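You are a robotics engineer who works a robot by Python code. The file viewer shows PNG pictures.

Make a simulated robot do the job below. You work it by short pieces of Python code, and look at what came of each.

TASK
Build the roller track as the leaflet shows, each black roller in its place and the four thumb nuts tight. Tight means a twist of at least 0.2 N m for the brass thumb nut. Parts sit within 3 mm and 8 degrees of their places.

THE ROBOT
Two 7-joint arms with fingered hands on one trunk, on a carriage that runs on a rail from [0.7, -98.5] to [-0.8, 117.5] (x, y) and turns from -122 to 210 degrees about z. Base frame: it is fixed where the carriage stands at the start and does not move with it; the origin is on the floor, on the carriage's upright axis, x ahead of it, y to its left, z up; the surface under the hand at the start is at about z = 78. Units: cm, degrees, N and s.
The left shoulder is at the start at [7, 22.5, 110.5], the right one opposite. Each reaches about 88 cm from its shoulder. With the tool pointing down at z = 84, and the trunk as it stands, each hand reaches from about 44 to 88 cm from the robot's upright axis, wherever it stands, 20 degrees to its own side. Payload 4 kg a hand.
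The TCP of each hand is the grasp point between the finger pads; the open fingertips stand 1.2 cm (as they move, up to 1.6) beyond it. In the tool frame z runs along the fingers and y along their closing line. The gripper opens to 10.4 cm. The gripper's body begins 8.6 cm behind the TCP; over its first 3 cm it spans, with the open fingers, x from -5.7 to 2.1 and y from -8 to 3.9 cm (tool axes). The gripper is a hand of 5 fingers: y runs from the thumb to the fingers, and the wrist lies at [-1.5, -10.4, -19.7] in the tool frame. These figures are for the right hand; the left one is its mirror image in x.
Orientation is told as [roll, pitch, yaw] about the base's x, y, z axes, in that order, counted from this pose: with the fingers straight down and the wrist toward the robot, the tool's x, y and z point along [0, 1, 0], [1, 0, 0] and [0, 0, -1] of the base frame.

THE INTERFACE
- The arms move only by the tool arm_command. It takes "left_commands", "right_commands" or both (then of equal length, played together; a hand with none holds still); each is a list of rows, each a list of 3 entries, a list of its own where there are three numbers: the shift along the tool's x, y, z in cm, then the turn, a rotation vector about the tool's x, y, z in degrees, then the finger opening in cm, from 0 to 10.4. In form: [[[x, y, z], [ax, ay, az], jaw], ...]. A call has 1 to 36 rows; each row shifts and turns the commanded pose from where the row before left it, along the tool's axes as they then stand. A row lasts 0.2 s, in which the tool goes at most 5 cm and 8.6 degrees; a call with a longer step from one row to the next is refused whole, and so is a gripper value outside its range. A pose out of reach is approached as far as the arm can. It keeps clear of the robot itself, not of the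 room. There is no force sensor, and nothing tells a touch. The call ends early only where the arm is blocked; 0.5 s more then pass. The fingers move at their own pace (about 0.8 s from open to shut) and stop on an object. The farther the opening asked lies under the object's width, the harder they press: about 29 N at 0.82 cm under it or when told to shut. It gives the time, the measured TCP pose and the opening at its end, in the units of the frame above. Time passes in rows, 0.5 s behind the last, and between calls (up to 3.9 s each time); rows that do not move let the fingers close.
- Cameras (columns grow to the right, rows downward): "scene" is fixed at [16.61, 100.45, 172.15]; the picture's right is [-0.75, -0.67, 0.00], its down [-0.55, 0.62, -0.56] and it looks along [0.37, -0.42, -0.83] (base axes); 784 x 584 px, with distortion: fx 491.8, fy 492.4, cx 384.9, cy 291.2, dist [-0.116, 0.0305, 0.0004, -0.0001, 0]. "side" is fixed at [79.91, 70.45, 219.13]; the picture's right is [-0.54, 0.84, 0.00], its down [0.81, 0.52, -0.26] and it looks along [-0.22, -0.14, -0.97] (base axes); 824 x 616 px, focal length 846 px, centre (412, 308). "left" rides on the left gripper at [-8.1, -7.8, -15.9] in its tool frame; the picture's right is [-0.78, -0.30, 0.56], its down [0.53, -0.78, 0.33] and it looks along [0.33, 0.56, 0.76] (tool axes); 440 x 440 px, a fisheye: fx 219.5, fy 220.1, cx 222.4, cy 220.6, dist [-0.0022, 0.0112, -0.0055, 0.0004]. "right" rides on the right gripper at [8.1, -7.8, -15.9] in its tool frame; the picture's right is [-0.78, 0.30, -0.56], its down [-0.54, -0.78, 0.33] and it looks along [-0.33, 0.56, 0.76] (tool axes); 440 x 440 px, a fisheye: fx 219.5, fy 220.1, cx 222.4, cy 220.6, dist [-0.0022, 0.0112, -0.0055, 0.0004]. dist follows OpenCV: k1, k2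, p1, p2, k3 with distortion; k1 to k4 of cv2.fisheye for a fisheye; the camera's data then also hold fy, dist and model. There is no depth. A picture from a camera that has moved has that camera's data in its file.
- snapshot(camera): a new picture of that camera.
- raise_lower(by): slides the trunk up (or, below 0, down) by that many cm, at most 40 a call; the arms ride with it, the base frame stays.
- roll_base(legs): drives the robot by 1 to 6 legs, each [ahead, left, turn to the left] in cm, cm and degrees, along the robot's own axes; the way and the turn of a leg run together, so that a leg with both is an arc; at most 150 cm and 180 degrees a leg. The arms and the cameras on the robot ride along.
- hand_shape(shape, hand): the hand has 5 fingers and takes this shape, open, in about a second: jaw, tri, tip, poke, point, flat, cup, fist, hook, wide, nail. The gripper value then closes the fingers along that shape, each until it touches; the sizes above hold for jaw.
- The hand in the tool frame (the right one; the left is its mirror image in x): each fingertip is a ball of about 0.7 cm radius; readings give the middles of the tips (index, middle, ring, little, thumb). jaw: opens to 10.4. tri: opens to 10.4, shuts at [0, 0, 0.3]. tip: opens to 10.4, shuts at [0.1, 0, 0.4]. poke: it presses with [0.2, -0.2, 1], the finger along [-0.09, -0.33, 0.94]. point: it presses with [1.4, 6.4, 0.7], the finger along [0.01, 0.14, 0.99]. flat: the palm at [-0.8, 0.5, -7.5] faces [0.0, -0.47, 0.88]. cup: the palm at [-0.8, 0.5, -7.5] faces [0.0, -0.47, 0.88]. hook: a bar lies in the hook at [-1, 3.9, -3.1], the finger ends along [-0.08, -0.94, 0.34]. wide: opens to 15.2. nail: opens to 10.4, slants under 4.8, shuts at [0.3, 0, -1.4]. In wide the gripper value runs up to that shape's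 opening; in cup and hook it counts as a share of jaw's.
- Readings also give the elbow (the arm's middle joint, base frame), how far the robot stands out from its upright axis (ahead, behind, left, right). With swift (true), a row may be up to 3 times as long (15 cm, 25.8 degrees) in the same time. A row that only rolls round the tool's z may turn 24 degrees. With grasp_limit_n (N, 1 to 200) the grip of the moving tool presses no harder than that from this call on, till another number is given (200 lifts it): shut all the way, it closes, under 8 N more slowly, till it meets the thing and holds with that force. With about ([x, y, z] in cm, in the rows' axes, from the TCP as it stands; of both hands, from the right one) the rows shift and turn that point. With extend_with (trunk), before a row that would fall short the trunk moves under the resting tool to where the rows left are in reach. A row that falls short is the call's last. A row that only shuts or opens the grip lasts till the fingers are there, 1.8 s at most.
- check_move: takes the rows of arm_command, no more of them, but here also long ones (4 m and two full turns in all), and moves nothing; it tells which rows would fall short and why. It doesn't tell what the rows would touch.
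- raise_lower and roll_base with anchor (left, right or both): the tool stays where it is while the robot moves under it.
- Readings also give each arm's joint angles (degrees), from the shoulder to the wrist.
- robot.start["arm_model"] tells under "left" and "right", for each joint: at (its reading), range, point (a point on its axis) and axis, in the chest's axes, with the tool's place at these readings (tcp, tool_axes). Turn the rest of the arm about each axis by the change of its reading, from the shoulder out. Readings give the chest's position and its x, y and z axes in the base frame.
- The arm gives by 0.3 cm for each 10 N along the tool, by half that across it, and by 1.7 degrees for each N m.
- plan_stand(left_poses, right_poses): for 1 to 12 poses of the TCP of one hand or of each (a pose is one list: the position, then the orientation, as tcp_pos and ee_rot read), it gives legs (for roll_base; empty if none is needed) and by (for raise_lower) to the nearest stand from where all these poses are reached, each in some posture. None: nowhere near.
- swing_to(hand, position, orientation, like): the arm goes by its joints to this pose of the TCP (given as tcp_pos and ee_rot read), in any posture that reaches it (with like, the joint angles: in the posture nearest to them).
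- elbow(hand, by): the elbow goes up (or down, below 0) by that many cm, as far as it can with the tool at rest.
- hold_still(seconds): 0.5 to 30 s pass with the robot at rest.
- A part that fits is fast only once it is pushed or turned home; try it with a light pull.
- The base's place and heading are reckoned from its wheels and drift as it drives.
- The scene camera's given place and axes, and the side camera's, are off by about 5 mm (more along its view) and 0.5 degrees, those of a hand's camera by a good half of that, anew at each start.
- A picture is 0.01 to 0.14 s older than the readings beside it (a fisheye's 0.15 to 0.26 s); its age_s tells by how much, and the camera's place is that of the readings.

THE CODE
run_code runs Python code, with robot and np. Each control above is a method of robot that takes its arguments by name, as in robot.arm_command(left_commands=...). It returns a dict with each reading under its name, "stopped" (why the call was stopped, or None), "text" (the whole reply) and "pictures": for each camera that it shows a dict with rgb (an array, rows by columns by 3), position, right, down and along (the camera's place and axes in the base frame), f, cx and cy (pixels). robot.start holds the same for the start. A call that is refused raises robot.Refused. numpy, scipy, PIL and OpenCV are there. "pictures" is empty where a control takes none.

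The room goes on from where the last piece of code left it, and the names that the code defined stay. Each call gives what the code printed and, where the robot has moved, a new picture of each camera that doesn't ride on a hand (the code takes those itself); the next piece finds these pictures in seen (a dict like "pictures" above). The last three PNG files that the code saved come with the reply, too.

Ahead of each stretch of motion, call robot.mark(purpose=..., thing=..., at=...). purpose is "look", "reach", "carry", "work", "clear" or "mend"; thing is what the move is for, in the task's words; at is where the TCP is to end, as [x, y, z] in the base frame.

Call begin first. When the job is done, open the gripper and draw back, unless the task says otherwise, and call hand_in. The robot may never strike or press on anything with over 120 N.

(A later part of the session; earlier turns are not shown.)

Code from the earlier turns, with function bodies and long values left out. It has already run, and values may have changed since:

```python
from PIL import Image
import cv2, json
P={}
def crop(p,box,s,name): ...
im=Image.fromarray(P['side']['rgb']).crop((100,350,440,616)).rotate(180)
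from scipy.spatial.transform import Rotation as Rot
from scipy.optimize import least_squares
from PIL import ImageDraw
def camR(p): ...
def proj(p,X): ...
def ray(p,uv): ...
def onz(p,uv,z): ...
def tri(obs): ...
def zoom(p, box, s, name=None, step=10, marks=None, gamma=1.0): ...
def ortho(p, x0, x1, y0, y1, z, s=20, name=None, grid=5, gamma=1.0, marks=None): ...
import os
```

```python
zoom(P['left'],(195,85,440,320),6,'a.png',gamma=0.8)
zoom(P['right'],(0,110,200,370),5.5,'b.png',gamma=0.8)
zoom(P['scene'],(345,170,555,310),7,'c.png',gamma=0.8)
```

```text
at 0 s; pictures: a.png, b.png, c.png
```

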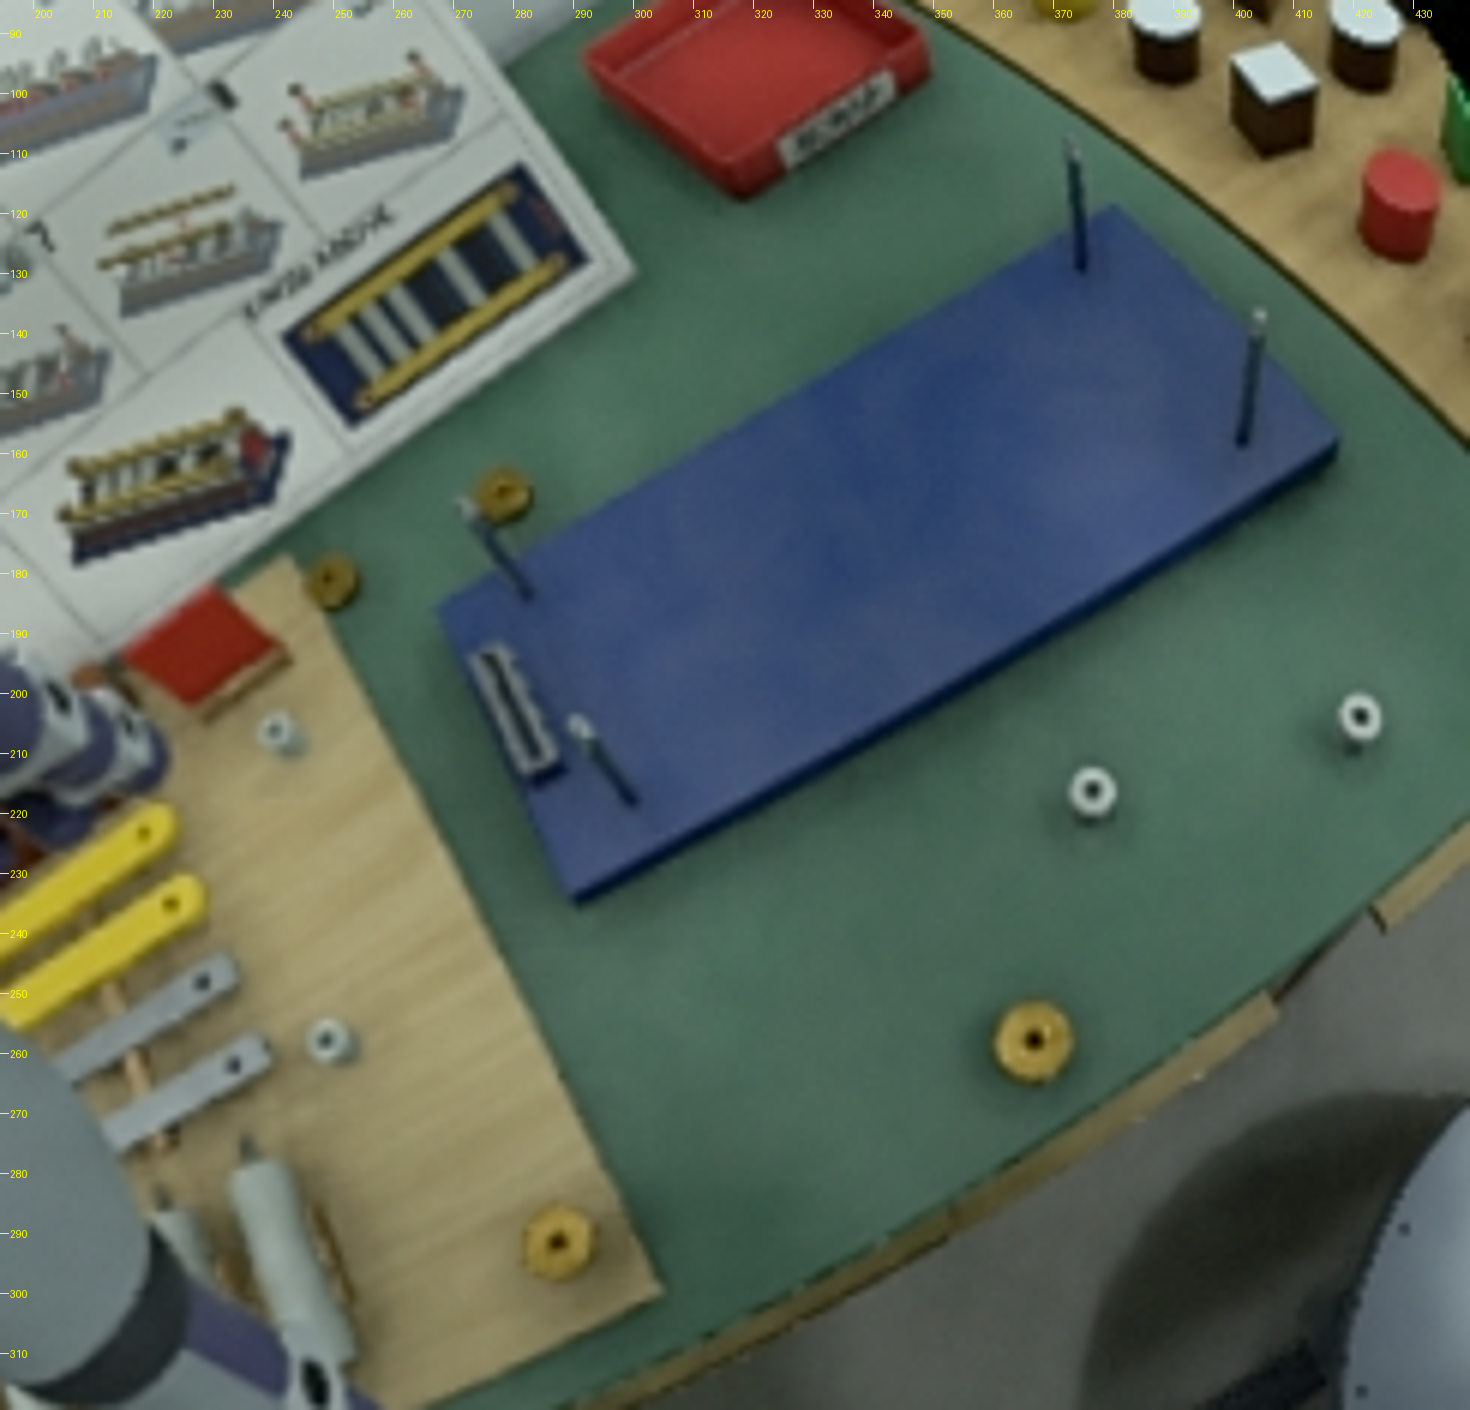

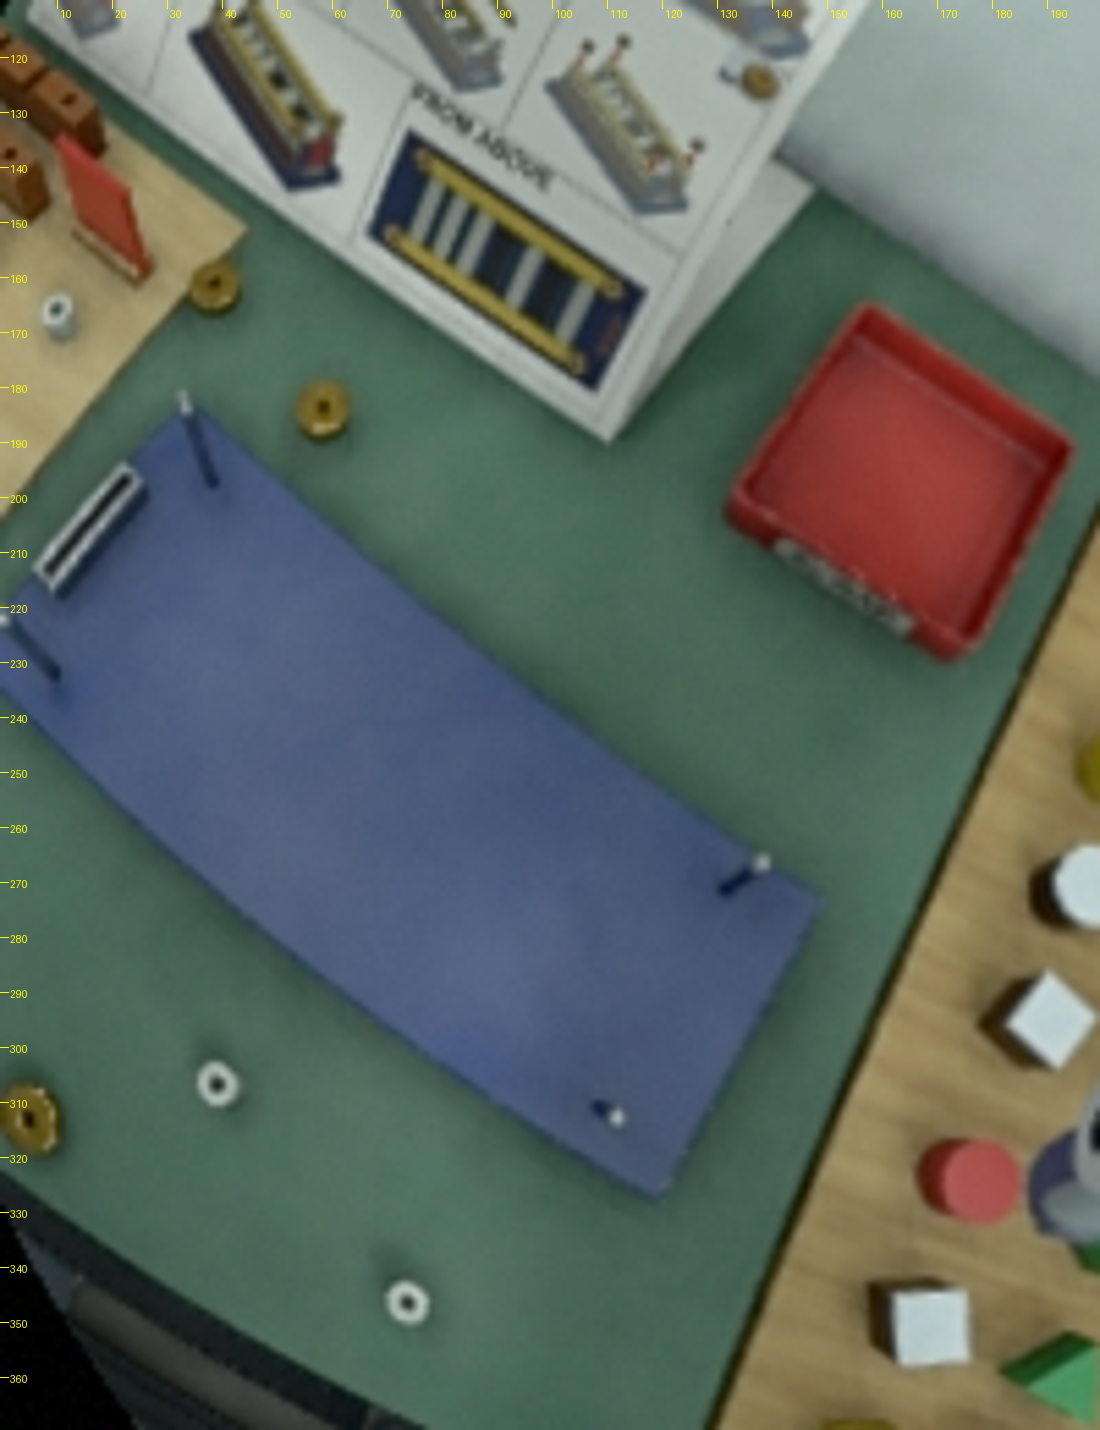

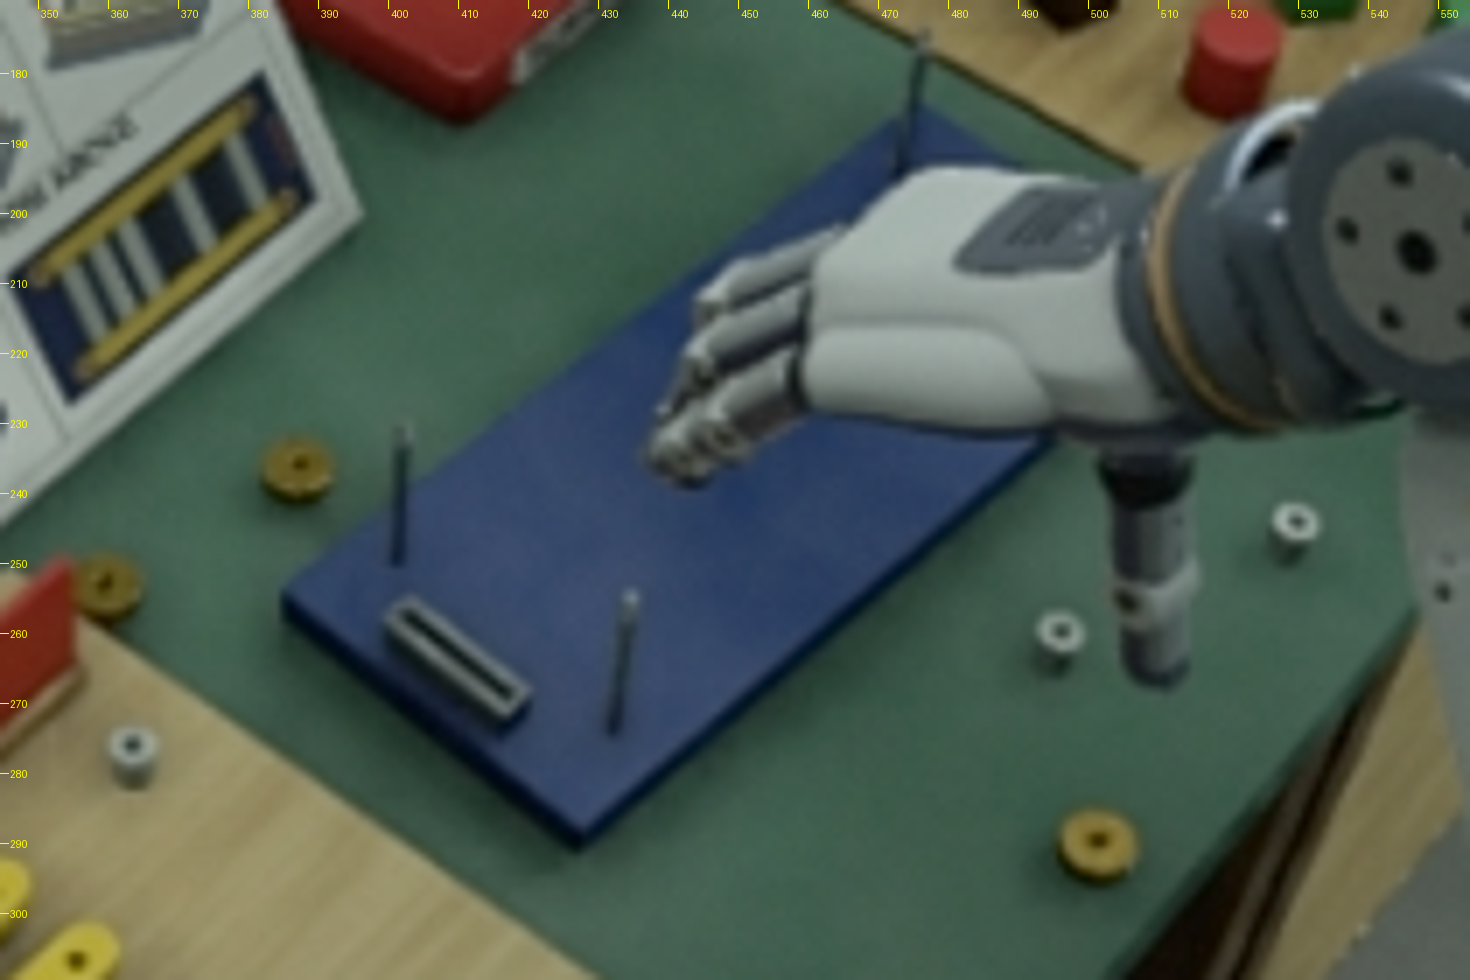

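```python
def Z(box0,s,d): return {k:np.array([box0[0]+v[0]/s-.5,box0[1]+v[1]/s-.5]) for k,v in d.items()}
O={}
O['side']={**Z((165,155),5,dict(tNR=(314,197),fNR=(357,275),tFR=(119,423),fFR=(172,492),tNL=(950,661),fNL=(962,720),tFL=(757,901),fFL=(782,948),
  cNR=(314,176),cFR=(55,473),cNL=(1082,742),cFL=(833,1058),S1=(608,101),S2=(777,316),S3=(1340,893),S4=(1050,1169),N1=(1012,282),N2=(1387,569),N3=(650,1070),N4=(832,1240),
  st1R=(1424,991),st2R=(1364,1085),y1R=(1304,1180),y2R=(1243,1276))),
  **Z((365,245),4.5,dict(st1L=(1012,873),st2L=(962,963),y1L=(912,1053),y2L=(859,1144),r1R=(162,825),r2R=(106,915),r1L=(814,1237),r2L=(760,1332),bNR=(341,27),bNL=(1271,580),bFL=(795,1427)))}
O['scene']={**Z((205,240),5.5,dict(r2R=(624,190),r1R=(690,239),y2R=(761,317),y1R=(829,370),st2R=(901,426),st1R=(973,481),r2L=(114,634),r1L=(179,695),y2L=(259,781),y1L=(327,845),st2L=(400,914),st1L=(473,981),S4=(874,201),S3=(1065,427),N2=(1353,506),N4=(853,74),bNR=(1445,530),bNL=(724,1340),bFL=(46,697))),
  **Z((345,170),7,dict(N3=(299,464),N1=(1098,839),S2=(1061,631),S1=(1296,521),tFL=(404,428),fFL=(398,563),tNL=(631,597),fNL=(613,733),tFR=(924,38),cFL=(283,594),cNL=(580,830)))}
O['left']=Z((195,85),6,dict(tFR=(1071,146),fFR=(1081,267),tNR=(1260,316),fNR=(1242,442),tFL=(464,505),fFL=(528,596),tNL=(578,722),fNL=(632,801),S1=(1360,716),S2=(1092,790),N1=(1034,1040),N2=(558,1241),N3=(503,492),N4=(328,579),S4=(274,730),S3=(325,1040),y2R=(144,832),y1R=(171,903),st2R=(202,982),st1R=(234,1065),bNR=(664,1292),cFR=(1112,205),cNR=(1339,436),cFL=(437,608),cNL=(573,897)))
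O['right']=Z((0,110),5.5,dict(tFL=(183,400),fFL=(213,485),fNL=(56,676),tFR=(762,862),fFR=(724,890),tNR=(617,1116),fNR=(599,1107),S2=(217,1084),S1=(407,1303),N1=(28,1118),N3=(323,407),N4=(214,282),S4=(56,310),r2R=(68,100),r1R=(10,153),cFR=(822,900),cNR=(660,1200)))
def blob(p,uv,r=2.2,sign=-1):
    g=cv2.cvtColor(p['rgb'],cv2.COLOR_RGB2GRAY).astype(np.float32); c=np.array(uv,float)
    for i in range(6):
        n=int(r*8); pa=cv2.getRectSubPix(g,(int(2*r+5),)*2,(float(c[0]),float(c[1])))
        k=pa.shape[0]; yy,xx=np.mgrid[:k,:k]-(k-1)/2; rr=np.hypot(xx,yy)
        w=sign*pa; m=np.clip(r+.5-rr,0,1); ring=(rr>r-.7)&(rr<r+.7)
        w=np.clip(w-(np.median(w[ring])*.7+.3*w[rr<1.5].max()),0,None)*m
        if w.sum()<=0: break
        c=c+np.array([(w*xx).sum(),(w*yy).sum()])/w.sum()
    return c
for c in O:
    for k in O[c]:
        if k[0] in 'SNyrs':
            b=blob(P[c],O[c][k])
            if np.linalg.norm(b-O[c][k])<0.6: O[c][k]=b
# general bundle adjustment
SH=[dict(cam=c,p=P[c],obs=O[c],ep=0) for c in O]
CAL={c:np.zeros(6) for c in ['scene','side','left','right']}
def corr(p,d):
    q=dict(p); R=camR(p); q['position']=np.array(p['position'])+R.T@d[:3]
    R2=Rot.from_rotvec(np.radians(d[3:])).as_matrix().T@R; q['right'],q['down'],q['along']=R2; return q
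names=sorted({k for c in O for k in O[c]})
X0={k:tri([(P[c],O[c][k]) for c in O if k in O[c]])[0] for k in names}
cams=['scene','side','left','right']
SIG={'scene':[.5,.5,.8,.5,.5,.5],'side':[.5,.5,.8,.5,.5,.5],'left':[.3,.3,.4,.3,.3,.3],'right':[.3,.3,.4,.3,.3,.3]}
def res(v):
    r=[]; X=v[24:].reshape(-1,3); ix={k:i for i,k in enumerate(names)}
    for i,c in enumerate(cams):
        d=v[6*i:6*i+6]; r.append(d/SIG[c]); q=corr(P[c],d); ks=list(O[c])
        w=np.array([1/.15 if k[0] in 'SNyrs' else 1/.5 for k in ks])[:,None]
        r.append(((proj(q,X[[ix[k] for k in ks]])-np.array([O[c][k] for k in ks]))*w).ravel())
    for grp in (['r1L','r1R','r2L','r2R'],['y1L','y1R','y2L','y2R'],['st1L','st1R','st2L','st2R'],['tNL','tNR','tFL','tFR'],['fNL','fNR','fFL','fFR'],['bNL','bNR','bFL'],['N1','N3','N4'],['S1','S2'],['S3','S4']):
        z=X[[ix[k] for k in grp],2]; r.append((z-z.mean())/.02)
    for a in ['NL','NR','FL','FR']: r.append((X[ix['t'+a],:2]-X[ix['f'+a],:2])/.02)
    return np.concatenate(r)
s=least_squares(res,np.r_[np.zeros(24),np.array([X0[k] for k in names]).ravel()],loss='soft_l1')
np.set_printoptions(precision=2,suppress=True,linewidth=150)
for i,c in enumerate(cams): CAL[c]=s.x[6*i:6*i+6]; print(c,CAL[c])
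X=dict(zip(names,s.x[24:].reshape(-1,3)))
for k in names: print(k,X[k],[ (c,np.round(proj(corr(P[c],CAL[c]),X[k])-O[c][k],1).tolist()) for c in cams if k in O[c]])
for a,b in [('tNL','tNR'),('tFL','tFR'),('tNL','tFL'),('tNR','tFR'),('r1L','r1R'),('r2L','r2R'),('y1L','y1R'),('y2L','y2R'),('st1L','st1R'),('st2L','st2R')]:
    d=X[a]-X[b]; print(a,b,round(np.linalg.norm(d),2),round(np.degrees(np.arctan2(d[1],d[0])),2))
```

```text
scene [ 0.33  0.1   0.29 -0.09  0.62  0.28]
side [-0.04  0.16 -0.12  0.11  0.22 -0.12]
left [-0.09  0.04 -0.04  0.07  0.08 -0.25]
right [ 0.04 -0.01  0.07  0.04 -0.03  0.1 ]
N1 [37.43 34.49 78.84] [('scene', [0.0, 0.1]), ('side', [-0.1, -0.1]), ('left', [-0.0, -0.1]), ('right', [-0.1, -0.0])]
N2 [39.51 51.42 79.45] [('scene', [0.1, -0.0]), ('side', [0.0, 0.1]), ('left', [0.0, 0.0])]
N3 [67.68 39.81 78.84] [('scene', [-0.1, 0.1]), ('side', [-0.0, -0.2]), ('left', [-0.3, -0.1]), ('right', [0.0, 0.0])]
N4 [69.18 48.26 78.85] [('scene', [0.1, -0.1]), ('side', [0.0, 0.1]), ('left', [0.1, 0.3]), ('right', [0.0, -0.0])]
S1 [39.57 18.63 79.22] [('scene', [-0.0, -0.1]), ('side', [0.0, -0.0]), ('left', [-0.0, 0.0]), ('right', [0.0, -0.0])]
S2 [43.12 28.32 79.22] [('scene', [-0.0, 0.1]), ('side', [0.0, -0.1]), ('left', [0.0, 0.0]), ('right', [0.0, -0.1])]
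S3 [50.2  56.27 79.76] [('scene', [-0.1, -0.1]), ('side', [0.1, -0.0]), ('left', [0.1, -0.0])]
S4 [63.38 53.16 79.76] [('scene', [0.0, 0.0]), ('side', [0.1, 0.0]), ('left', [-0.0, -0.1]), ('right', [0.0, 0.0])]
bFL [72.2  90.67 78.17] [('scene', [-0.0, 0.2]), ('side', [-0.1, 0.0])]
bNL [36.2  90.33 78.17] [('scene', [0.0, 0.2]), ('side', [-0.2, 0.1])]
bNR [36.48 49.18 78.17] [('scene', [-0.1, -0.2]), ('side', [-0.3, -0.2]), ('left', [-0.4, 0.3])]
cFL [64.1  44.84 79.31] [('scene', [-0.0, -0.1]), ('side', [-0.1, -0.0]), ('left', [-0.1, 0.4])]
cFR [61.58 10.64 79.58] [('side', [0.2, 0.3]), ('left', [0.3, -0.3]), ('right', [0.1, 0.1])]
cNL [50.34 45.8  79.18] [('scene', [0.1, 0.5]), ('side', [-0.3, -0.2]), ('left', [-0.4, -0.1])]
cNR [47.75 11.65 79.63] [('side', [-0.2, 0.2]), ('left', [0.3, -0.1]), ('right', [-0.4, 0.1])]
fFL [61.92 41.32 79.53] [('scene', [-0.0, -0.2]), ('side', [-0.1, -0.0]), ('left', [0.2, 0.0]), ('right', [-0.1, -0.1])]
fFR [59.94 14.39 79.53] [('side', [-0.1, 0.1]), ('left', [-0.2, 0.3]), ('right', [0.1, -0.0])]
fNL [51.97 42.05 79.53] [('scene', [-0.0, -0.4]), ('side', [0.1, 0.0]), ('left', [0.5, 0.1]), ('right', [0.1, -0.2])]
fNR [49.95 15.08 79.53] [('side', [-0.2, 0.2]), ('left', [-0.1, -0.0]), ('right', [0.1, 0.2])]
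r1L [66.51 87.59 81.54] [('scene', [-0.0, 0.0]), ('side', [-0.0, -0.0])]
r1R [66.73 60.51 81.54] [('scene', [0.0, 0.1]), ('side', [-0.0, 0.0]), ('right', [-0.0, 0.0])]
r2L [70.32 87.62 81.54] [('scene', [0.0, 0.0]), ('side', [-0.0, 0.0])]
r2R [70.53 60.55 81.54] [('scene', [0.0, -0.0]), ('side', [-0.0, 0.0]), ('right', [-0.1, -0.0])]
st1L [51.23 87.46 79.32] [('scene', [0.0, -0.0]), ('side', [0.0, 0.0])]
st1R [51.45 60.38 79.32] [('scene', [0.1, 0.1]), ('side', [-0.0, -0.0]), ('left', [-0.1, -0.1])]
st2L [55.05 87.48 79.32] [('scene', [-0.0, -0.0]), ('side', [-0.0, -0.0])]
st2R [55.27 60.4  79.32] [('scene', [-0.1, -0.0]), ('side', [0.0, -0.0]), ('left', [0.1, 0.1])]
tFL [61.92 41.31 86.53] [('scene', [0.2, -0.1]), ('side', [0.5, -0.1]), ('left', [-0.3, -0.3]), ('right', [0.0, -0.1])]
tFR [59.94 14.39 86.53] [('scene', [0.2, -0.6]), ('side', [0.4, 0.3]), ('left', [0.1, -0.7]), ('right', [0.0, 0.3])]
tNL [51.97 42.04 86.54] [('scene', [0.1, 0.3]), ('side', [-0.1, 0.3]), ('left', [0.0, 0.2])]
tNR [49.95 15.08 86.54] [('side', [0.2, 0.3]), ('left', [0.1, 0.2]), ('right', [0.1, 0.2])]
y1L [58.85 87.52 79.6 ] [('scene', [-0.0, -0.0]), ('side', [0.0, -0.0])]
y1R [59.1  60.44 79.6 ] [('scene', [-0.0, 0.0]), ('side', [-0.1, -0.0]), ('left', [-0.1, 0.0])]
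y2L [62.67 87.55 79.6 ] [('scene', [0.0, -0.1]), ('side', [0.1, 0.0])]
y2R [62.9  60.48 79.6 ] [('scene', [0.0, 0.0]), ('side', [-0.0, 0.0]), ('left', [0.0, 0.0])]
tNL tNR 27.04 85.72
tFL tFR 26.99 85.81
tNL tFL 9.98 175.81
tNR tFR 10.02 176.07
r1L r1R 27.08 90.48
r2L r2R 27.07 90.44
y1L y1R 27.08 90.53
y2L y2R 27.06 90.48
st1L st1R 27.07 90.45
st2L st2R 27.08 90.47
at 0 s; pictures: none, as the robot has not moved
```

```python
C={c:corr(P[c],CAL[c]) for c in cams}
ortho(C['side'],56,76,56,92,81.54,40,'a.png',grid=1,gamma=.8)
ortho(C['side'],34,54,56,100,79.45,34,'b.png',grid=1,gamma=.8)
ortho(C['scene'],34,54,56,100,79.45,34,'c.png',grid=1,gamma=.8)
```

```text
at 0 s; pictures: a.png, b.png, c.png
```

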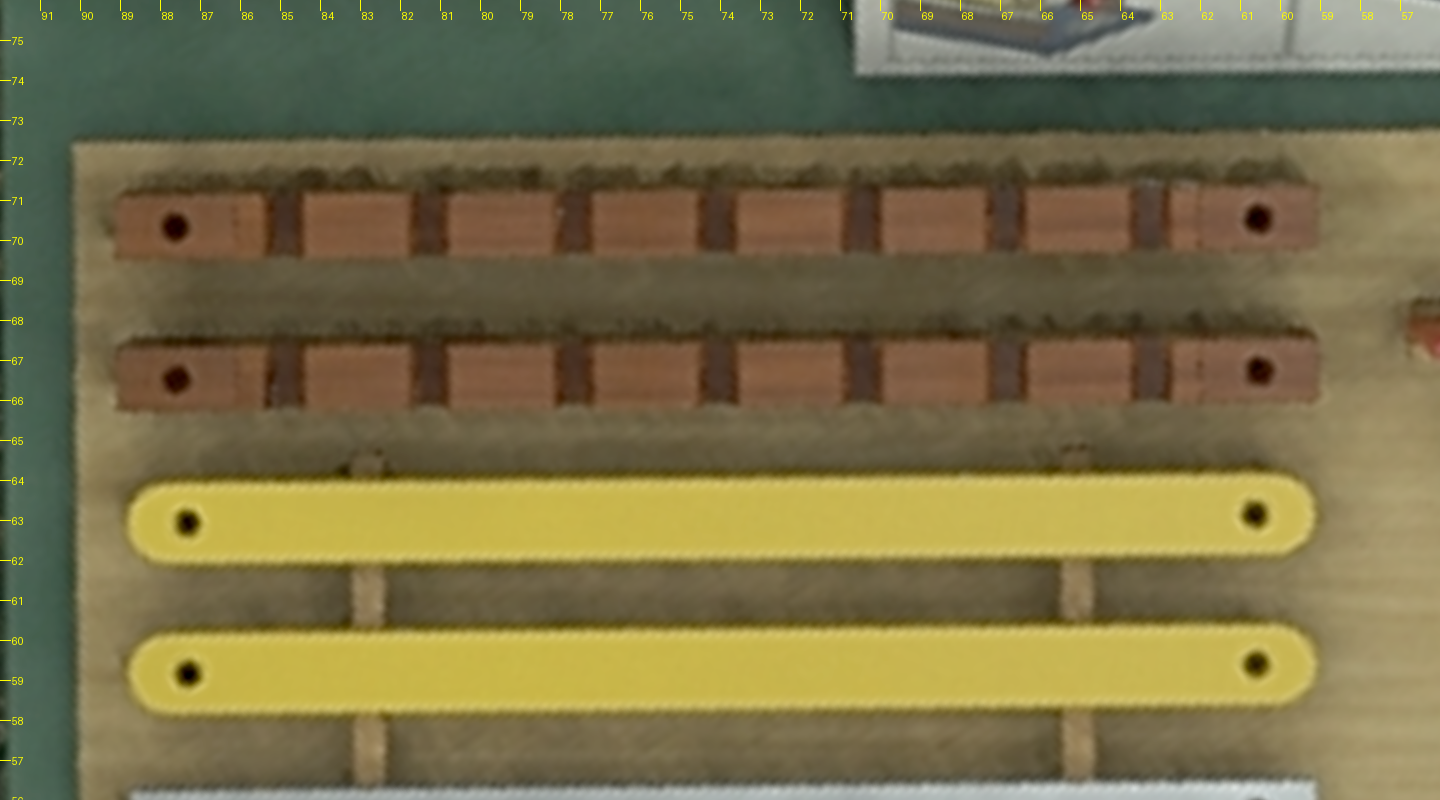

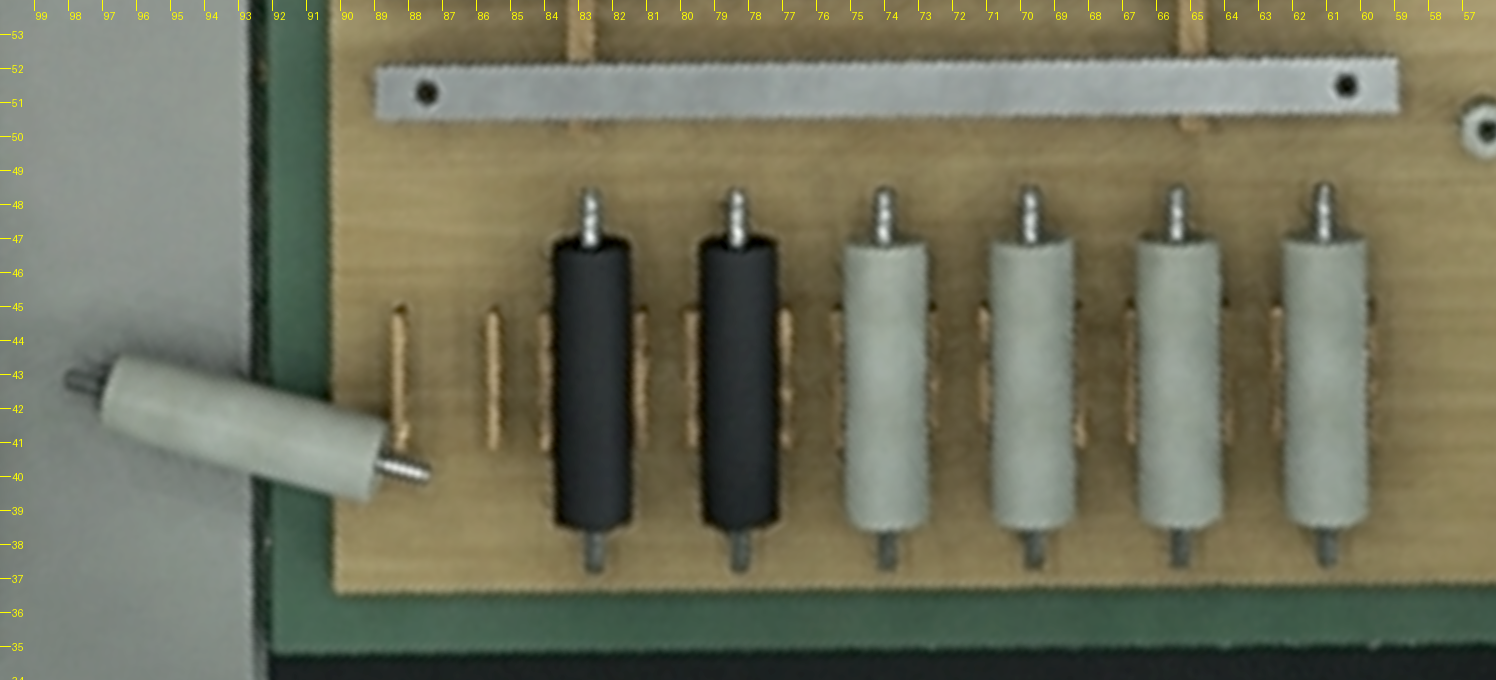

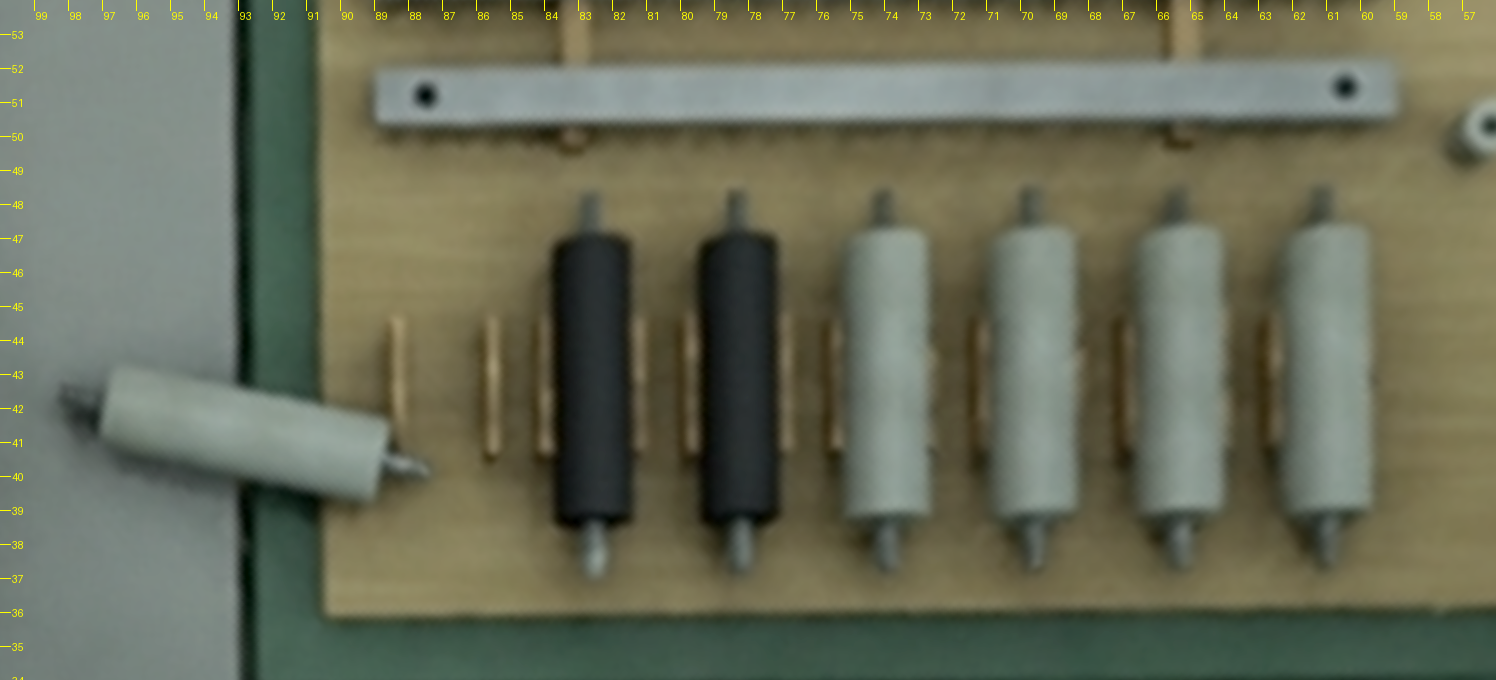

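```python
AM=robot.start['arm_model']
R0=np.array([[0,1,0],[1,0,0],[0,0,-1.]]).T
def Rof(rpy): return Rot.from_euler('xyz',rpy,degrees=True).as_matrix()@R0
def rpy_of(R): return Rot.from_matrix(R@R0.T).as_euler('xyz',degrees=True)
def rod(a,t):
    K=np.array([[0,-a[2],a[1]],[a[2],0,-a[0]],[-a[1],a[0],0]]); return np.eye(3)+np.sin(t)*K+(1-np.cos(t))*K@K
ARM={}
for h in AM:
    m=AM[h]; ax=np.array(m['axis']); ax/=np.linalg.norm(ax,axis=1)[:,None]
    ARM[h]=dict(at=np.array(m['at']),rng=np.array(m['range']),pt=np.array(m['point']),ax=ax,tcp=np.array(m['tcp']),R=np.array(m['tool_axes']).T)
def fk(h,q):
    m=ARM[h]; R=np.eye(3); t=np.zeros(3); pts=[];axs=[]
    for i in range(7):
        pts.append(R@m['pt'][i]+t); axs.append(R@m['ax'][i])
        Ri=rod(m['ax'][i],np.radians(q[i]-m['at'][i])); t=t+R@(m['pt'][i]-Ri@m['pt'][i]); R=R@Ri
    return R@m['tcp']+t,R@m['R'],np.array(pts),np.array(axs)
def ik(h,p,R,q,n=60,null=.05):
    m=ARM[h]; q=np.array(q,float); lo,hi=m['rng'].T; mid=(lo+hi)/2; half=(hi-lo)/2
    for it in range(n):
        a,Ra,pts,axs=fk(h,q); e=np.r_[p-a,20*Rot.from_matrix(R@Ra.T).as_rotvec()]
        J=np.vstack([np.cross(axs,a-pts).T,20*axs.T]); u=(q-mid)/half
        g=-null*u**7*5*(it<n-8)
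        W=np.ones(7)
        for rep in range(2):
            Jw=J*W; Ji=Jw.T@np.linalg.inv(Jw@Jw.T+.5*np.eye(6)); dq=W*(Ji@e+(np.eye(7)-Ji@Jw)@g)
            bad=((q>=hi-2.01)&(dq>0))|((q<=lo+2.01)&(dq<0))
            if not bad.any(): break
            W[bad]=0
        dq*=min(1,.25/max(abs(dq).max(),1e-9)); q=np.clip(q+np.degrees(dq),lo+2,hi-2)
    a,Ra,pts,axs=fk(h,q); return q,np.linalg.norm(np.r_[p-a,20*Rot.from_matrix(R@Ra.T).as_rotvec()])
def yawrange(h,p,chest,q0):
    p=np.array(p)-chest; q,e=ik(h,p,Rof([0,0,0]),q0,60)
    if e>.1: return None
    out=[]
    for sg in (-1,1):
        qq=q.copy(); y=0
        while abs(y)<300:
            q2,e=ik(h,p,Rof([0,0,y+sg*10]),qq,14)
            if e>.15: break
            qq=q2; y+=sg*10
        out.append(y)
    return out
import time; t=time.time()
for yb in (25,35):
  for dz in (0,12,24):
    ch=np.array([0,yb,110.5+dz]); print('stand',yb,dz)
    for h,pts in (('left',[(52,42,87),(62,41.3,87),(50,15,87),(60,14.4,87),(70.4,74,80.5),(42.8,61,79.5),(42.8,82.6,79.5),(41.4,92.7,79),(56,17.5,82),(37.4,34.5,79)]),('right',[(50,15,87),(60,14.4,87),(62,41.3,87),(39.6,18.6,79),(37.4,34.5,79)])):
        print('  ',h,[yawrange(h,p,ch,ARM[h]['at']) for p in pts])
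print(time.time()-t)
```

```text
stand 25 0
   left [[-110, 20], None, None, None, [-30, 90], [-210, 110], [-160, 160], [-70, 200], None, [-270, 60]]
   right [[-290, 50], [-300, 40], [-30, 50], [-300, 80], [-290, 130]]
stand 25 12
   left [[-220, 100], [-140, 140], None, None, [-10, 80], [-210, 150], [-140, 230], [-50, 170], None, [-280, 80]]
   right [[-300, 60], [-150, 40], [-20, 50], [-300, 10], [-290, 100]]
stand 25 24
   left [[-210, 120], [-110, 110], [-150, 70], [-90, 30], None, [-200, 230], [-60, 170], [-10, 140], [-100, 50], [-270, 120]]
   right [[-300, 70], [-110, 40], [0, 40], None, [-90, 20]]
stand 35 0
   left [None, None, None, None, None, [-230, 90], [-180, 140], [-160, 160], None, None]
   right [[-300, 40], [-300, 30], [-70, 50], [-300, 60], [-300, 90]]
stand 35 12
   left [[-230, 100], None, None, None, [-40, 90], [-230, 110], [-180, 240], [-150, 230], None, [-270, 70]]
   right [[-300, 50], [-300, 40], [-70, 50], None, [-300, 20]]
stand 35 24
   left [[-210, 100], [-100, 90], [-110, 10], None, [0, 50], [-220, 220], [-160, 220], [-70, 170], [-80, 0], [-250, 100]]
   right [None, [-130, 40], [-50, 50], None, [-300, 0]]
22.879704475402832
at 0 s; pictures: none, as the robot has not moved
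```

```python
for h in ARM:
    a,R,pts,axs=fk(h,np.zeros(7)); print(h,a,'\n',R,'\n',pts,'\n',axs)
r=robot.plan_stand(left_poses=[[70.4,74,80.5,0,0,0],[61,27.8,88,0,0,-4],[51,28.5,81,0,0,-4],[42.8,61,79.5,0,0,-90],[42.8,82.6,79.5,0,0,-90],[41.4,92.7,79,0,0,-13],[55,17.5,82,0,0,-94],[52,42,87,0,0,0],[62,41,87,0,0,0]])
print(r)
```

```text
left [  3.48  21.01 -88.04] 
 [[-0.   0.8 -0.6]
 [ 1.   0.   0. ]
 [ 0.  -0.6 -0.8]] 
 [[  7.    15.5    0.  ]
 [  7.    22.5    0.  ]
 [  6.99  22.5  -10.2 ]
 [  9.    22.5  -34.  ]
 [  7.    22.5  -44.24]
 [  7.    22.5  -66.  ]
 [  7.    22.5  -71.5 ]] 
 [[ 0. -1.  0.]
 [ 1.  0.  0.]
 [-0. -0.  1.]
 [ 0. -1. -0.]
 [-0. -0.  1.]
 [ 0. -1. -0.]
 [-0. -0.  1.]]
right [  3.48 -21.   -88.04] 
 [[ 0.   0.8 -0.6]
 [ 1.   0.   0. ]
 [ 0.  -0.6 -0.8]] 
 [[  7.   -15.5    0.  ]
 [  7.   -22.5    0.  ]
 [  7.01 -22.5  -10.2 ]
 [  9.02 -22.49 -33.99]
 [  7.01 -22.5  -44.23]
 [  7.01 -22.49 -65.99]
 [  7.01 -22.5  -71.5 ]] 
 [[ 0. -1.  0.]
 [-1.  0. -0.]
 [ 0.  0. -1.]
 [-0. -1. -0.]
 [ 0.  0. -1.]
 [-0. -1. -0.]
 [ 0.  0. -1.]]
{'stopped': None, 'text': 'legs: [[-0.26, 36.98, 0.0], [0.0, 0.0, -15.0]]\nby: 0.0', 'legs': [[-0.26, 36.98, 0.0], [0.0, 0.0, -15.0]], 'by': 0.0, 'pictures': {}}
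at 0 s; pictures: scene, side
```

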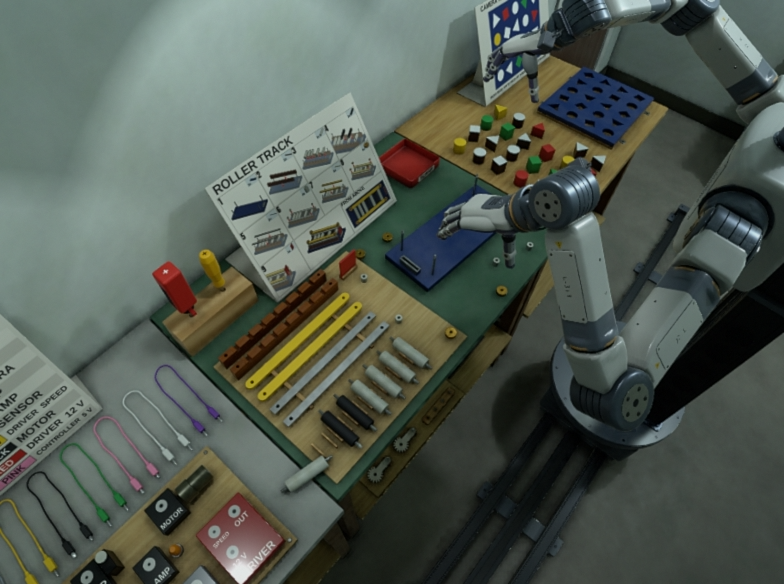

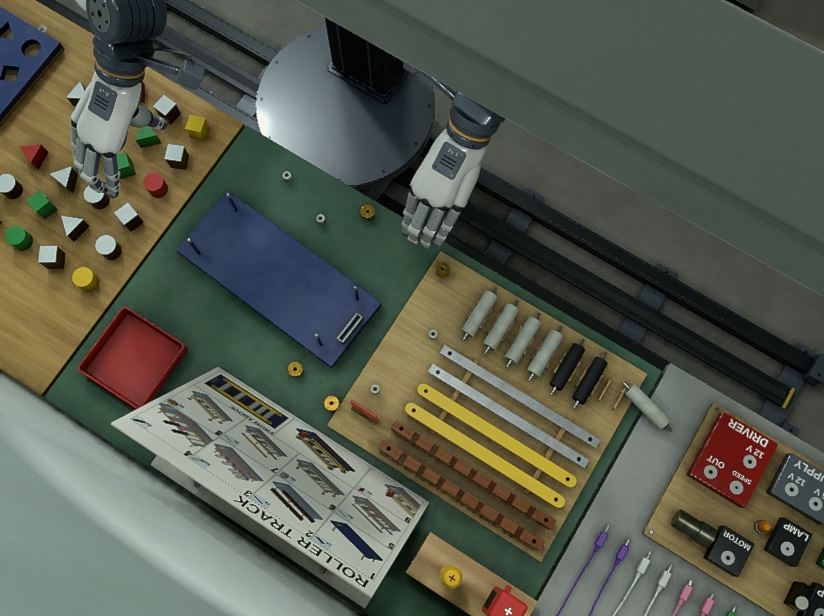

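```python
RT0=fk('left',np.zeros(7))[1]; LO,HI=ARM['left']['rng'].T
MY=np.diag([1,-1,1.]); MX=np.diag([-1,1,1.])
SW=np.radians(np.arange(-30,181,5.))
def ikall(h,p,R,br):
    # p,R in chest frame; returns joints for each swivel (0 = elbow down, 90 = elbow out), elbows
    if h=='right': p=MY@p; R=MY@R@MX
    W=p+R@np.array([1.5,-10.4,-19.73])-np.array([7,22.5,0]); d=np.linalg.norm(W)
    a=np.hypot(2,34); b=np.hypot(2,32); c=(d*d-a*a-b*b)/(2*a*b)
    if abs(c)>1: return None,None
    q4=np.arccos(c)+np.arctan2(2,34)+np.arctan2(2,32)
    R4=rod([0,-1,0],q4); E0=np.array([2,0,-34.]); W0=E0+R4@np.array([-2,0,-32.])
    u0=W0/d; v0=E0-u0*(E0@u0); rad=np.linalg.norm(v0); v0/=rad; B0=np.c_[u0,v0,np.cross(u0,v0)]
    u=W/d; dn=np.array([0,0,-1.])+u*u[2]; dn/=np.linalg.norm(dn); ou=np.cross(u,dn)
    v=np.cos(SW)[:,None]*dn+np.sin(SW)[:,None]*ou
    Rs=np.stack([np.tile(u,(len(SW),1)),v,np.cross(u,v)],-1)@B0.T
    e=Rot.from_matrix(Rs).as_euler('YXZ',degrees=True); q123=e*[-1,1,1]
    alt=np.c_[q123[:,0]+180,180-q123[:,1],q123[:,2]+180]; alt[:,0]=(alt[:,0]+128)%360-128; alt[:,2]=(alt[:,2]+180)%360-180
    q123[:,0]=(q123[:,0]+128)%360-128
    mg=lambda q:np.minimum(q-LO[:3],HI[:3]-q).min(1)
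    q123=np.where((mg(alt)>mg(q123))[:,None],alt,q123)
    Rw=np.swapaxes(Rs@R4,1,2)@R@RT0.T
    w=Rot.from_matrix(Rw).as_euler('ZYZ',degrees=True)*[1,-1,1]
    if br>0: w=np.c_[(w[:,0]+360)%360-180,-w[:,1],(w[:,2]+360)%360-180]
    E=Rs@E0+[7,22.5,0]
    if h=='right': E=E@MY
    return np.c_[q123,np.full(len(SW),np.degrees(q4)),w],E
def tochest(p,R,st):
    Rz=rod([0,0,1],np.radians(st[2])); return Rz.T@(np.array(p,float)-[0,st[0],110.53+st[1]]),Rz.T@R
def margin(h,p,R,st,br):
    q,E=ikall(h,*tochest(p,R,st),br)
    if q is None: return np.full(len(SW),-99.)
    m=np.minimum(q-LO,HI-q).min(1); m=np.minimum(m,q[:,3]-15)
    m[E[:,2]+110.53+st[1]<92]=-50
    return m
q,E=ikall('left',ARM['left']['tcp'],ARM['left']['R'],-1); i=np.argmin(abs(q[:,0]-2.28)); print(q[i],np.degrees(SW[i]))
q,E=ikall('right',ARM['right']['tcp'],ARM['right']['R'],1); i=np.argmin(abs(q[:,0]-118.8)); print(q[i],np.degrees(SW[i]))
import warnings; warnings.filterwarnings('ignore')
KP=[((70.4,74,80.5),0),((61,27.8,89),-4),((51,28.5,89),-4),((51,28.5,81),-4),((51.3,74,79),0),((42.8,61,79.5),-90),((42.8,82.6,79.5),-90),((41.4,92.7,79),-13),((55,17.5,82),-94),((56.7,39,82),-94),((68,54,82),0),((57,44,82),-94)]
for hd in (0,-15,-30):
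  for yb in (25,35,45,55):
    for dz in (0,10,20):
        ms=[int(margin('left',p,Rof([0,0,y]),(yb,dz,hd),-1).max()) for p,y in KP]
        print(hd,yb,dz,min(ms),ms)
```

```text
[   3.9    72.91   43.57  115.41   80.79 -104.28   13.55] 45.0
[ 119.09   -0.73  -92.78   72.09  -96.73   85.07 -106.65] 110.0
0 25 0 26 [38, 45, 26, 29, 44, 44, 27, 46, 38, 48, 59, 45]
0 25 10 25 [25, 46, 30, 37, 52, 50, 29, 45, 35, 54, 60, 50]
0 25 20 -99 [-99, 43, 39, 47, 61, 53, -99, 25, 29, 44, 46, 41]
0 35 0 22 [53, 31, 33, 34, 31, 34, 37, 46, 22, 52, 55, 51]
0 35 10 18 [43, 30, 33, 34, 40, 43, 41, 50, 18, 49, 58, 54]
0 35 20 9 [23, 27, 34, 31, 54, 56, 40, 56, 9, 41, 48, 42]
0 45 0 0 [60, 14, 18, 18, 24, 29, 44, 31, 0, 38, 48, 45]
0 45 10 -99 [51, 13, 18, 17, 33, 38, 49, 40, -99, 35, 45, 42]
0 45 20 -99 [34, 9, 17, 14, 48, 52, 51, 54, -99, 28, 39, 35]
0 55 0 -99 [56, -8, 0, 0, 22, 30, 35, 17, -99, 22, 34, 30]
0 55 10 -99 [53, -13, 0, -1, 32, 39, 44, 27, -99, 18, 31, 27]
0 55 20 -99 [36, -99, -2, -9, 46, 52, 58, 41, -99, 4, 24, 19]
-15 25 0 14 [51, 33, 14, 16, 38, 37, 27, 34, 51, 48, 47, 48]
-15 25 10 18 [41, 37, 18, 25, 47, 35, 30, 40, 58, 55, 55, 52]
-15 25 20 6 [20, 46, 27, 38, 53, 46, 6, 24, 52, 59, 61, 57]
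-15 35 0 24 [62, 39, 25, 27, 24, 26, 34, 26, 45, 48, 44, 48]
-15 35 10 29 [57, 41, 29, 35, 34, 34, 30, 38, 42, 56, 52, 56]
-15 35 20 36 [42, 46, 37, 41, 48, 48, 43, 46, 36, 59, 64, 59]
-15 45 0 15 [54, 35, 33, 33, 15, 19, 37, 25, 28, 54, 47, 51]
-15 45 10 24 [62, 35, 33, 33, 25, 28, 34, 37, 24, 59, 54, 59]
-15 45 20 14 [51, 32, 33, 32, 40, 42, 46, 40, 14, 53, 61, 56]
-15 55 0 2 [51, 17, 20, 19, 12, 18, 27, 13, 2, 47, 45, 54]
-15 55 10 -99 [59, 16, 19, 18, 22, 27, 36, 23, -99, 43, 50, 51]
-15 55 20 -99 [55, 11, 17, 13, 37, 42, 50, 37, -99, 37, 48, 45]
-30 25 0 2 [47, 21, 2, 5, 22, 22, 24, 24, 38, 38, 39, 40]
-30 25 10 7 [47, 25, 7, 15, 41, 22, 17, 32, 45, 46, 47, 48]
-30 25 20 -99 [28, 34, 18, 29, 42, 29, -99, 6, 57, 58, 59, 56]
-30 35 0 12 [46, 30, 12, 15, 22, 22, 23, 24, 47, 37, 34, 38]
-30 35 10 17 [55, 34, 17, 24, 32, 27, 18, 32, 54, 44, 42, 45]
-30 35 20 26 [50, 42, 26, 38, 37, 32, 26, 40, 59, 56, 54, 57]
-30 45 0 11 [45, 35, 27, 29, 11, 12, 22, 17, 52, 40, 34, 38]
-30 45 10 21 [53, 37, 30, 32, 21, 22, 21, 33, 49, 47, 42, 46]
-30 45 20 28 [61, 42, 33, 36, 36, 37, 28, 33, 43, 60, 54, 58]
-30 55 0 4 [40, 36, 33, 33, 4, 9, 24, 12, 34, 49, 40, 45]
-30 55 10 15 [48, 38, 32, 34, 15, 19, 26, 23, 30, 56, 47, 52]
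-30 55 20 7 [62, 36, 34, 33, 31, 34, 31, 26, 7, 59, 57, 63]
at 0 s; pictures: none, as the robot has not moved
```

```python
def yawspan(h,p,st,br,mm=6,y0=-60):
    ys=np.arange(-360,361,10); Q={};ok={}
    for y in range(0,360,10):
        q,E=ikall(h,*tochest(p,Rof([0,0,y]),st),br); Q[y]=q; ok[y]=margin(h,p,Rof([0,0,y]),st,br)>mm
    best=(0,0)
    seen_=set()
    for ystart in (y0,0,60,-120):
      for j0 in np.where(ok[ystart%360])[0]:
        if (ystart,j0) in seen_: continue
        stack=[(ystart,j0)]; seen_.add((ystart,j0)); lo=hi=ystart
        while stack:
            y,j=stack.pop(); lo=min(lo,y); hi=max(hi,y)
            for dy,dj in ((10,0),(-10,0),(0,1),(0,-1)):
                n=(y+dy,j+dj)
                if n in seen_ or not(0<=n[1]<len(SW)) or abs(n[0])>400 or not ok[n[0]%360][n[1]]: continue
                if abs(Q[n[0]%360][n[1]]-Q[y%360][j]).max()>45: continue
                seen_.add(n); stack.append(n)
        if hi-lo>best[1]-best[0]: best=(lo,hi)
    return best
STUD={k:X['t'+k].copy() for k in ['NL','FL','NR','FR']}
for st in [(30,10,0),(35,10,-15),(35,15,-15),(35,20,-15),(30,15,-10),(40,20,-25)]:
    print(st,'left',[yawspan('left',STUD[k],st,-1) for k in STUD],'right',[yawspan('right',STUD[k],st,1) for k in STUD])
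    print('     left +',[yawspan('left',STUD[k],st,1) for k in STUD])
```

```text
(30, 10, 0) left [(-220, 90), (-130, 130), (-150, 40), (-100, 20)] right [(-50, 60), (-40, 50), (-310, 50), (-320, 40)]
     left + [(-50, 310), (-40, 130), (-70, 40), (-50, 20)]
(35, 10, -15) left [(-240, 70), (-200, 110), (-190, 70), (-120, 50)] right [(-20, 50), (0, 40), (-320, 40), (-110, 30)]
     left + [(-60, 300), (-50, 310), (-80, 70), (-60, 50)]
(35, 15, -15) left [(-230, 70), (-200, 110), (-170, 70), (-110, 40)] right [(-20, 50), (0, 40), (-330, 40), (-110, 30)]
     left + [(-60, 320), (-50, 320), (-80, 70), (-60, 40)]
(35, 20, -15) left [(-230, 80), (-160, 110), (-160, 60), (-110, 30)] right [(-20, 50), (0, 0), (-330, 40), (-100, 30)]
     left + [(-360, -40), (-50, 140), (-80, 60), (-60, 30)]
(30, 15, -10) left [(-230, 80), (-190, 120), (-180, 80), (-120, 50)] right [(-10, 60), (60, 70), (-320, 50), (-110, 30)]
     left + [(-60, 320), (-400, -40), (-70, 80), (-60, 50)]
(40, 20, -25) left [(-240, 70), (-200, 100), (-160, 70), (-110, 40)] right [(-10, 50), (0, 0), (-140, 30), (-80, 10)]
     left + [(-360, -50), (-60, 320), (-80, 70), (-60, 40)]
at 0 s; pictures: none, as the robot has not moved
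```

```python
for st in [(33,12,-15),(30,12,-15),(33,12,-20)]:
    print(st,[int(margin('left',p,Rof([0,0,y]),st,-1).max()) for p,y in KP],[yawspan('left',STUD[k],st,-1) for k in STUD])
    for k in ['S1','S2','S3','S4','N1','N2','N3','N4']:
        print('  ',k,[int(margin('left',X[k],Rof([0,0,y]),st,-1).max()) for y in (-120,-90,-60,-30,0,30,60)])
    for p in [(48,-8,106),(45,-5,104),(50,-12,110)]:
        print('  right',p,[int(margin('right',p,Rof([0,0,y]),st,1).max()) for y in (-15,0,15,30,45,60,75)])
# leaflet and tool block
for nm,a,b in [('leaf BL',(428.7,502),(277,301.5)),('leaf BR',(217.5,366),(396.3,200)),('leaf TL',(366,598),(205,188)),('leaf TR',(110.5,424),(350.5,92.5)),('ydriver',(451,578),(204.5,253)),('red',(508,609),(166,271)),('block',(429.5,531),(231,266.5))]:
    print(nm,tri([(C['side'],np.array(a,float)),(C['scene'],np.array(b,float))]))
```

```text
(33, 12, -15) [52, 42, 28, 35, 38, 39, 33, 40, 45, 57, 54, 58] [(-230, 70), (-200, 110), (-200, 80), (-130, 60)]
   S1 [47, 40, 33, 33, 25, 17, 4]
   S2 [47, 36, 28, 25, 27, 18, 4]
   S3 [46, 48, 37, 28, 22, 23, 23]
   S4 [30, 48, 64, 52, 46, 44, 32]
   N1 [33, 24, 16, 13, 16, 11, 3]
   N2 [34, 26, 18, 11, 8, 9, 9]
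   N3 [-99, 34, 54, 63, 57, 42, 32]
   N4 [-99, 26, 48, 62, 61, 46, 34]
  right (48, -8, 106) [31, 29, 5, 17, 29, 45, 39]
  right (45, -5, 104) [23, 25, 14, 14, 23, 41, 45]
  right (50, -12, 110) [38, 17, 9, 18, 35, 41, 33]
(30, 12, -15) [48, 43, 24, 32, 42, 40, 33, 41, 49, 57, 55, 57] [(-230, 80), (-200, 110), (-230, 80), (-130, 70)]
   S1 [47, 36, 30, 29, 25, 16, 2]
   S2 [44, 34, 26, 22, 24, 17, 4]
   S3 [45, 51, 40, 30, 24, 23, 26]
   S4 [28, 46, 62, 53, 46, 46, 32]
   N1 [31, 22, 15, 11, 13, 11, 3]
   N2 [35, 28, 20, 12, 8, 9, 10]
   N3 [-6, 35, 54, 62, 59, 43, 32]
   N4 [-99, 24, 47, 61, 60, 48, 35]
  right (48, -8, 106) [29, 31, 10, 14, 26, 41, 42]
  right (45, -5, 104) [21, 23, 21, 9, 18, 36, 47]
  right (50, -12, 110) [37, 23, 5, 17, 32, 44, 36]
(33, 12, -20) [55, 41, 23, 31, 37, 34, 26, 38, 52, 53, 50, 54] [(-240, 70), (-210, 100), (-230, 80), (-140, 80)]
   S1 [46, 36, 30, 30, 24, 14, 1]
   S2 [43, 32, 24, 22, 25, 17, 3]
   S3 [47, 46, 35, 26, 20, 20, 22]
   S4 [37, 52, 60, 48, 43, 43, 33]
   N1 [29, 21, 14, 11, 13, 9, 6]
   N2 [31, 24, 16, 9, 6, 7, 8]
   N3 [16, 41, 59, 59, 56, 41, 32]
   N4 [-4, 34, 53, 62, 56, 46, 34]
  right (48, -8, 106) [36, 28, 6, 14, 31, 48, 40]
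  right (45, -5, 104) [27, 29, 13, 12, 26, 42, 44]
  right (50, -12, 110) [38, 16, 7, 21, 38, 40, 32]
leaf BL (array([74.04, 70.61, 78.25]), [array([0.1, 0.2]), array([ 0.2, -0.1])])
leaf BR (array([74.33, 28.52, 78.28]), [array([0.1, 0.2]), array([ 0.1, -0. ])])
leaf TL (array([ 89.77,  70.23, 103.38]), [array([0.1, 0.2]), array([ 0.1, -0. ])])
leaf TR (array([ 89.62,  28.43, 103.74]), [array([-0.4, -1.1]), array([-0.6,  0.2])])
ydriver (array([81.8 , 78.59, 97.05]), [array([-0.1, -0.2]), array([-0.1,  0. ])])
red (array([ 81.02,  86.87, 100.3 ]), [array([0.1, 0.1]), array([ 0.1, -0. ])])
block (array([78.58, 74.23, 91.96]), [array([5.9, 8.6]), array([ 6.9, -2.5])])
at 0 s; pictures: none, as the robot has not moved
```

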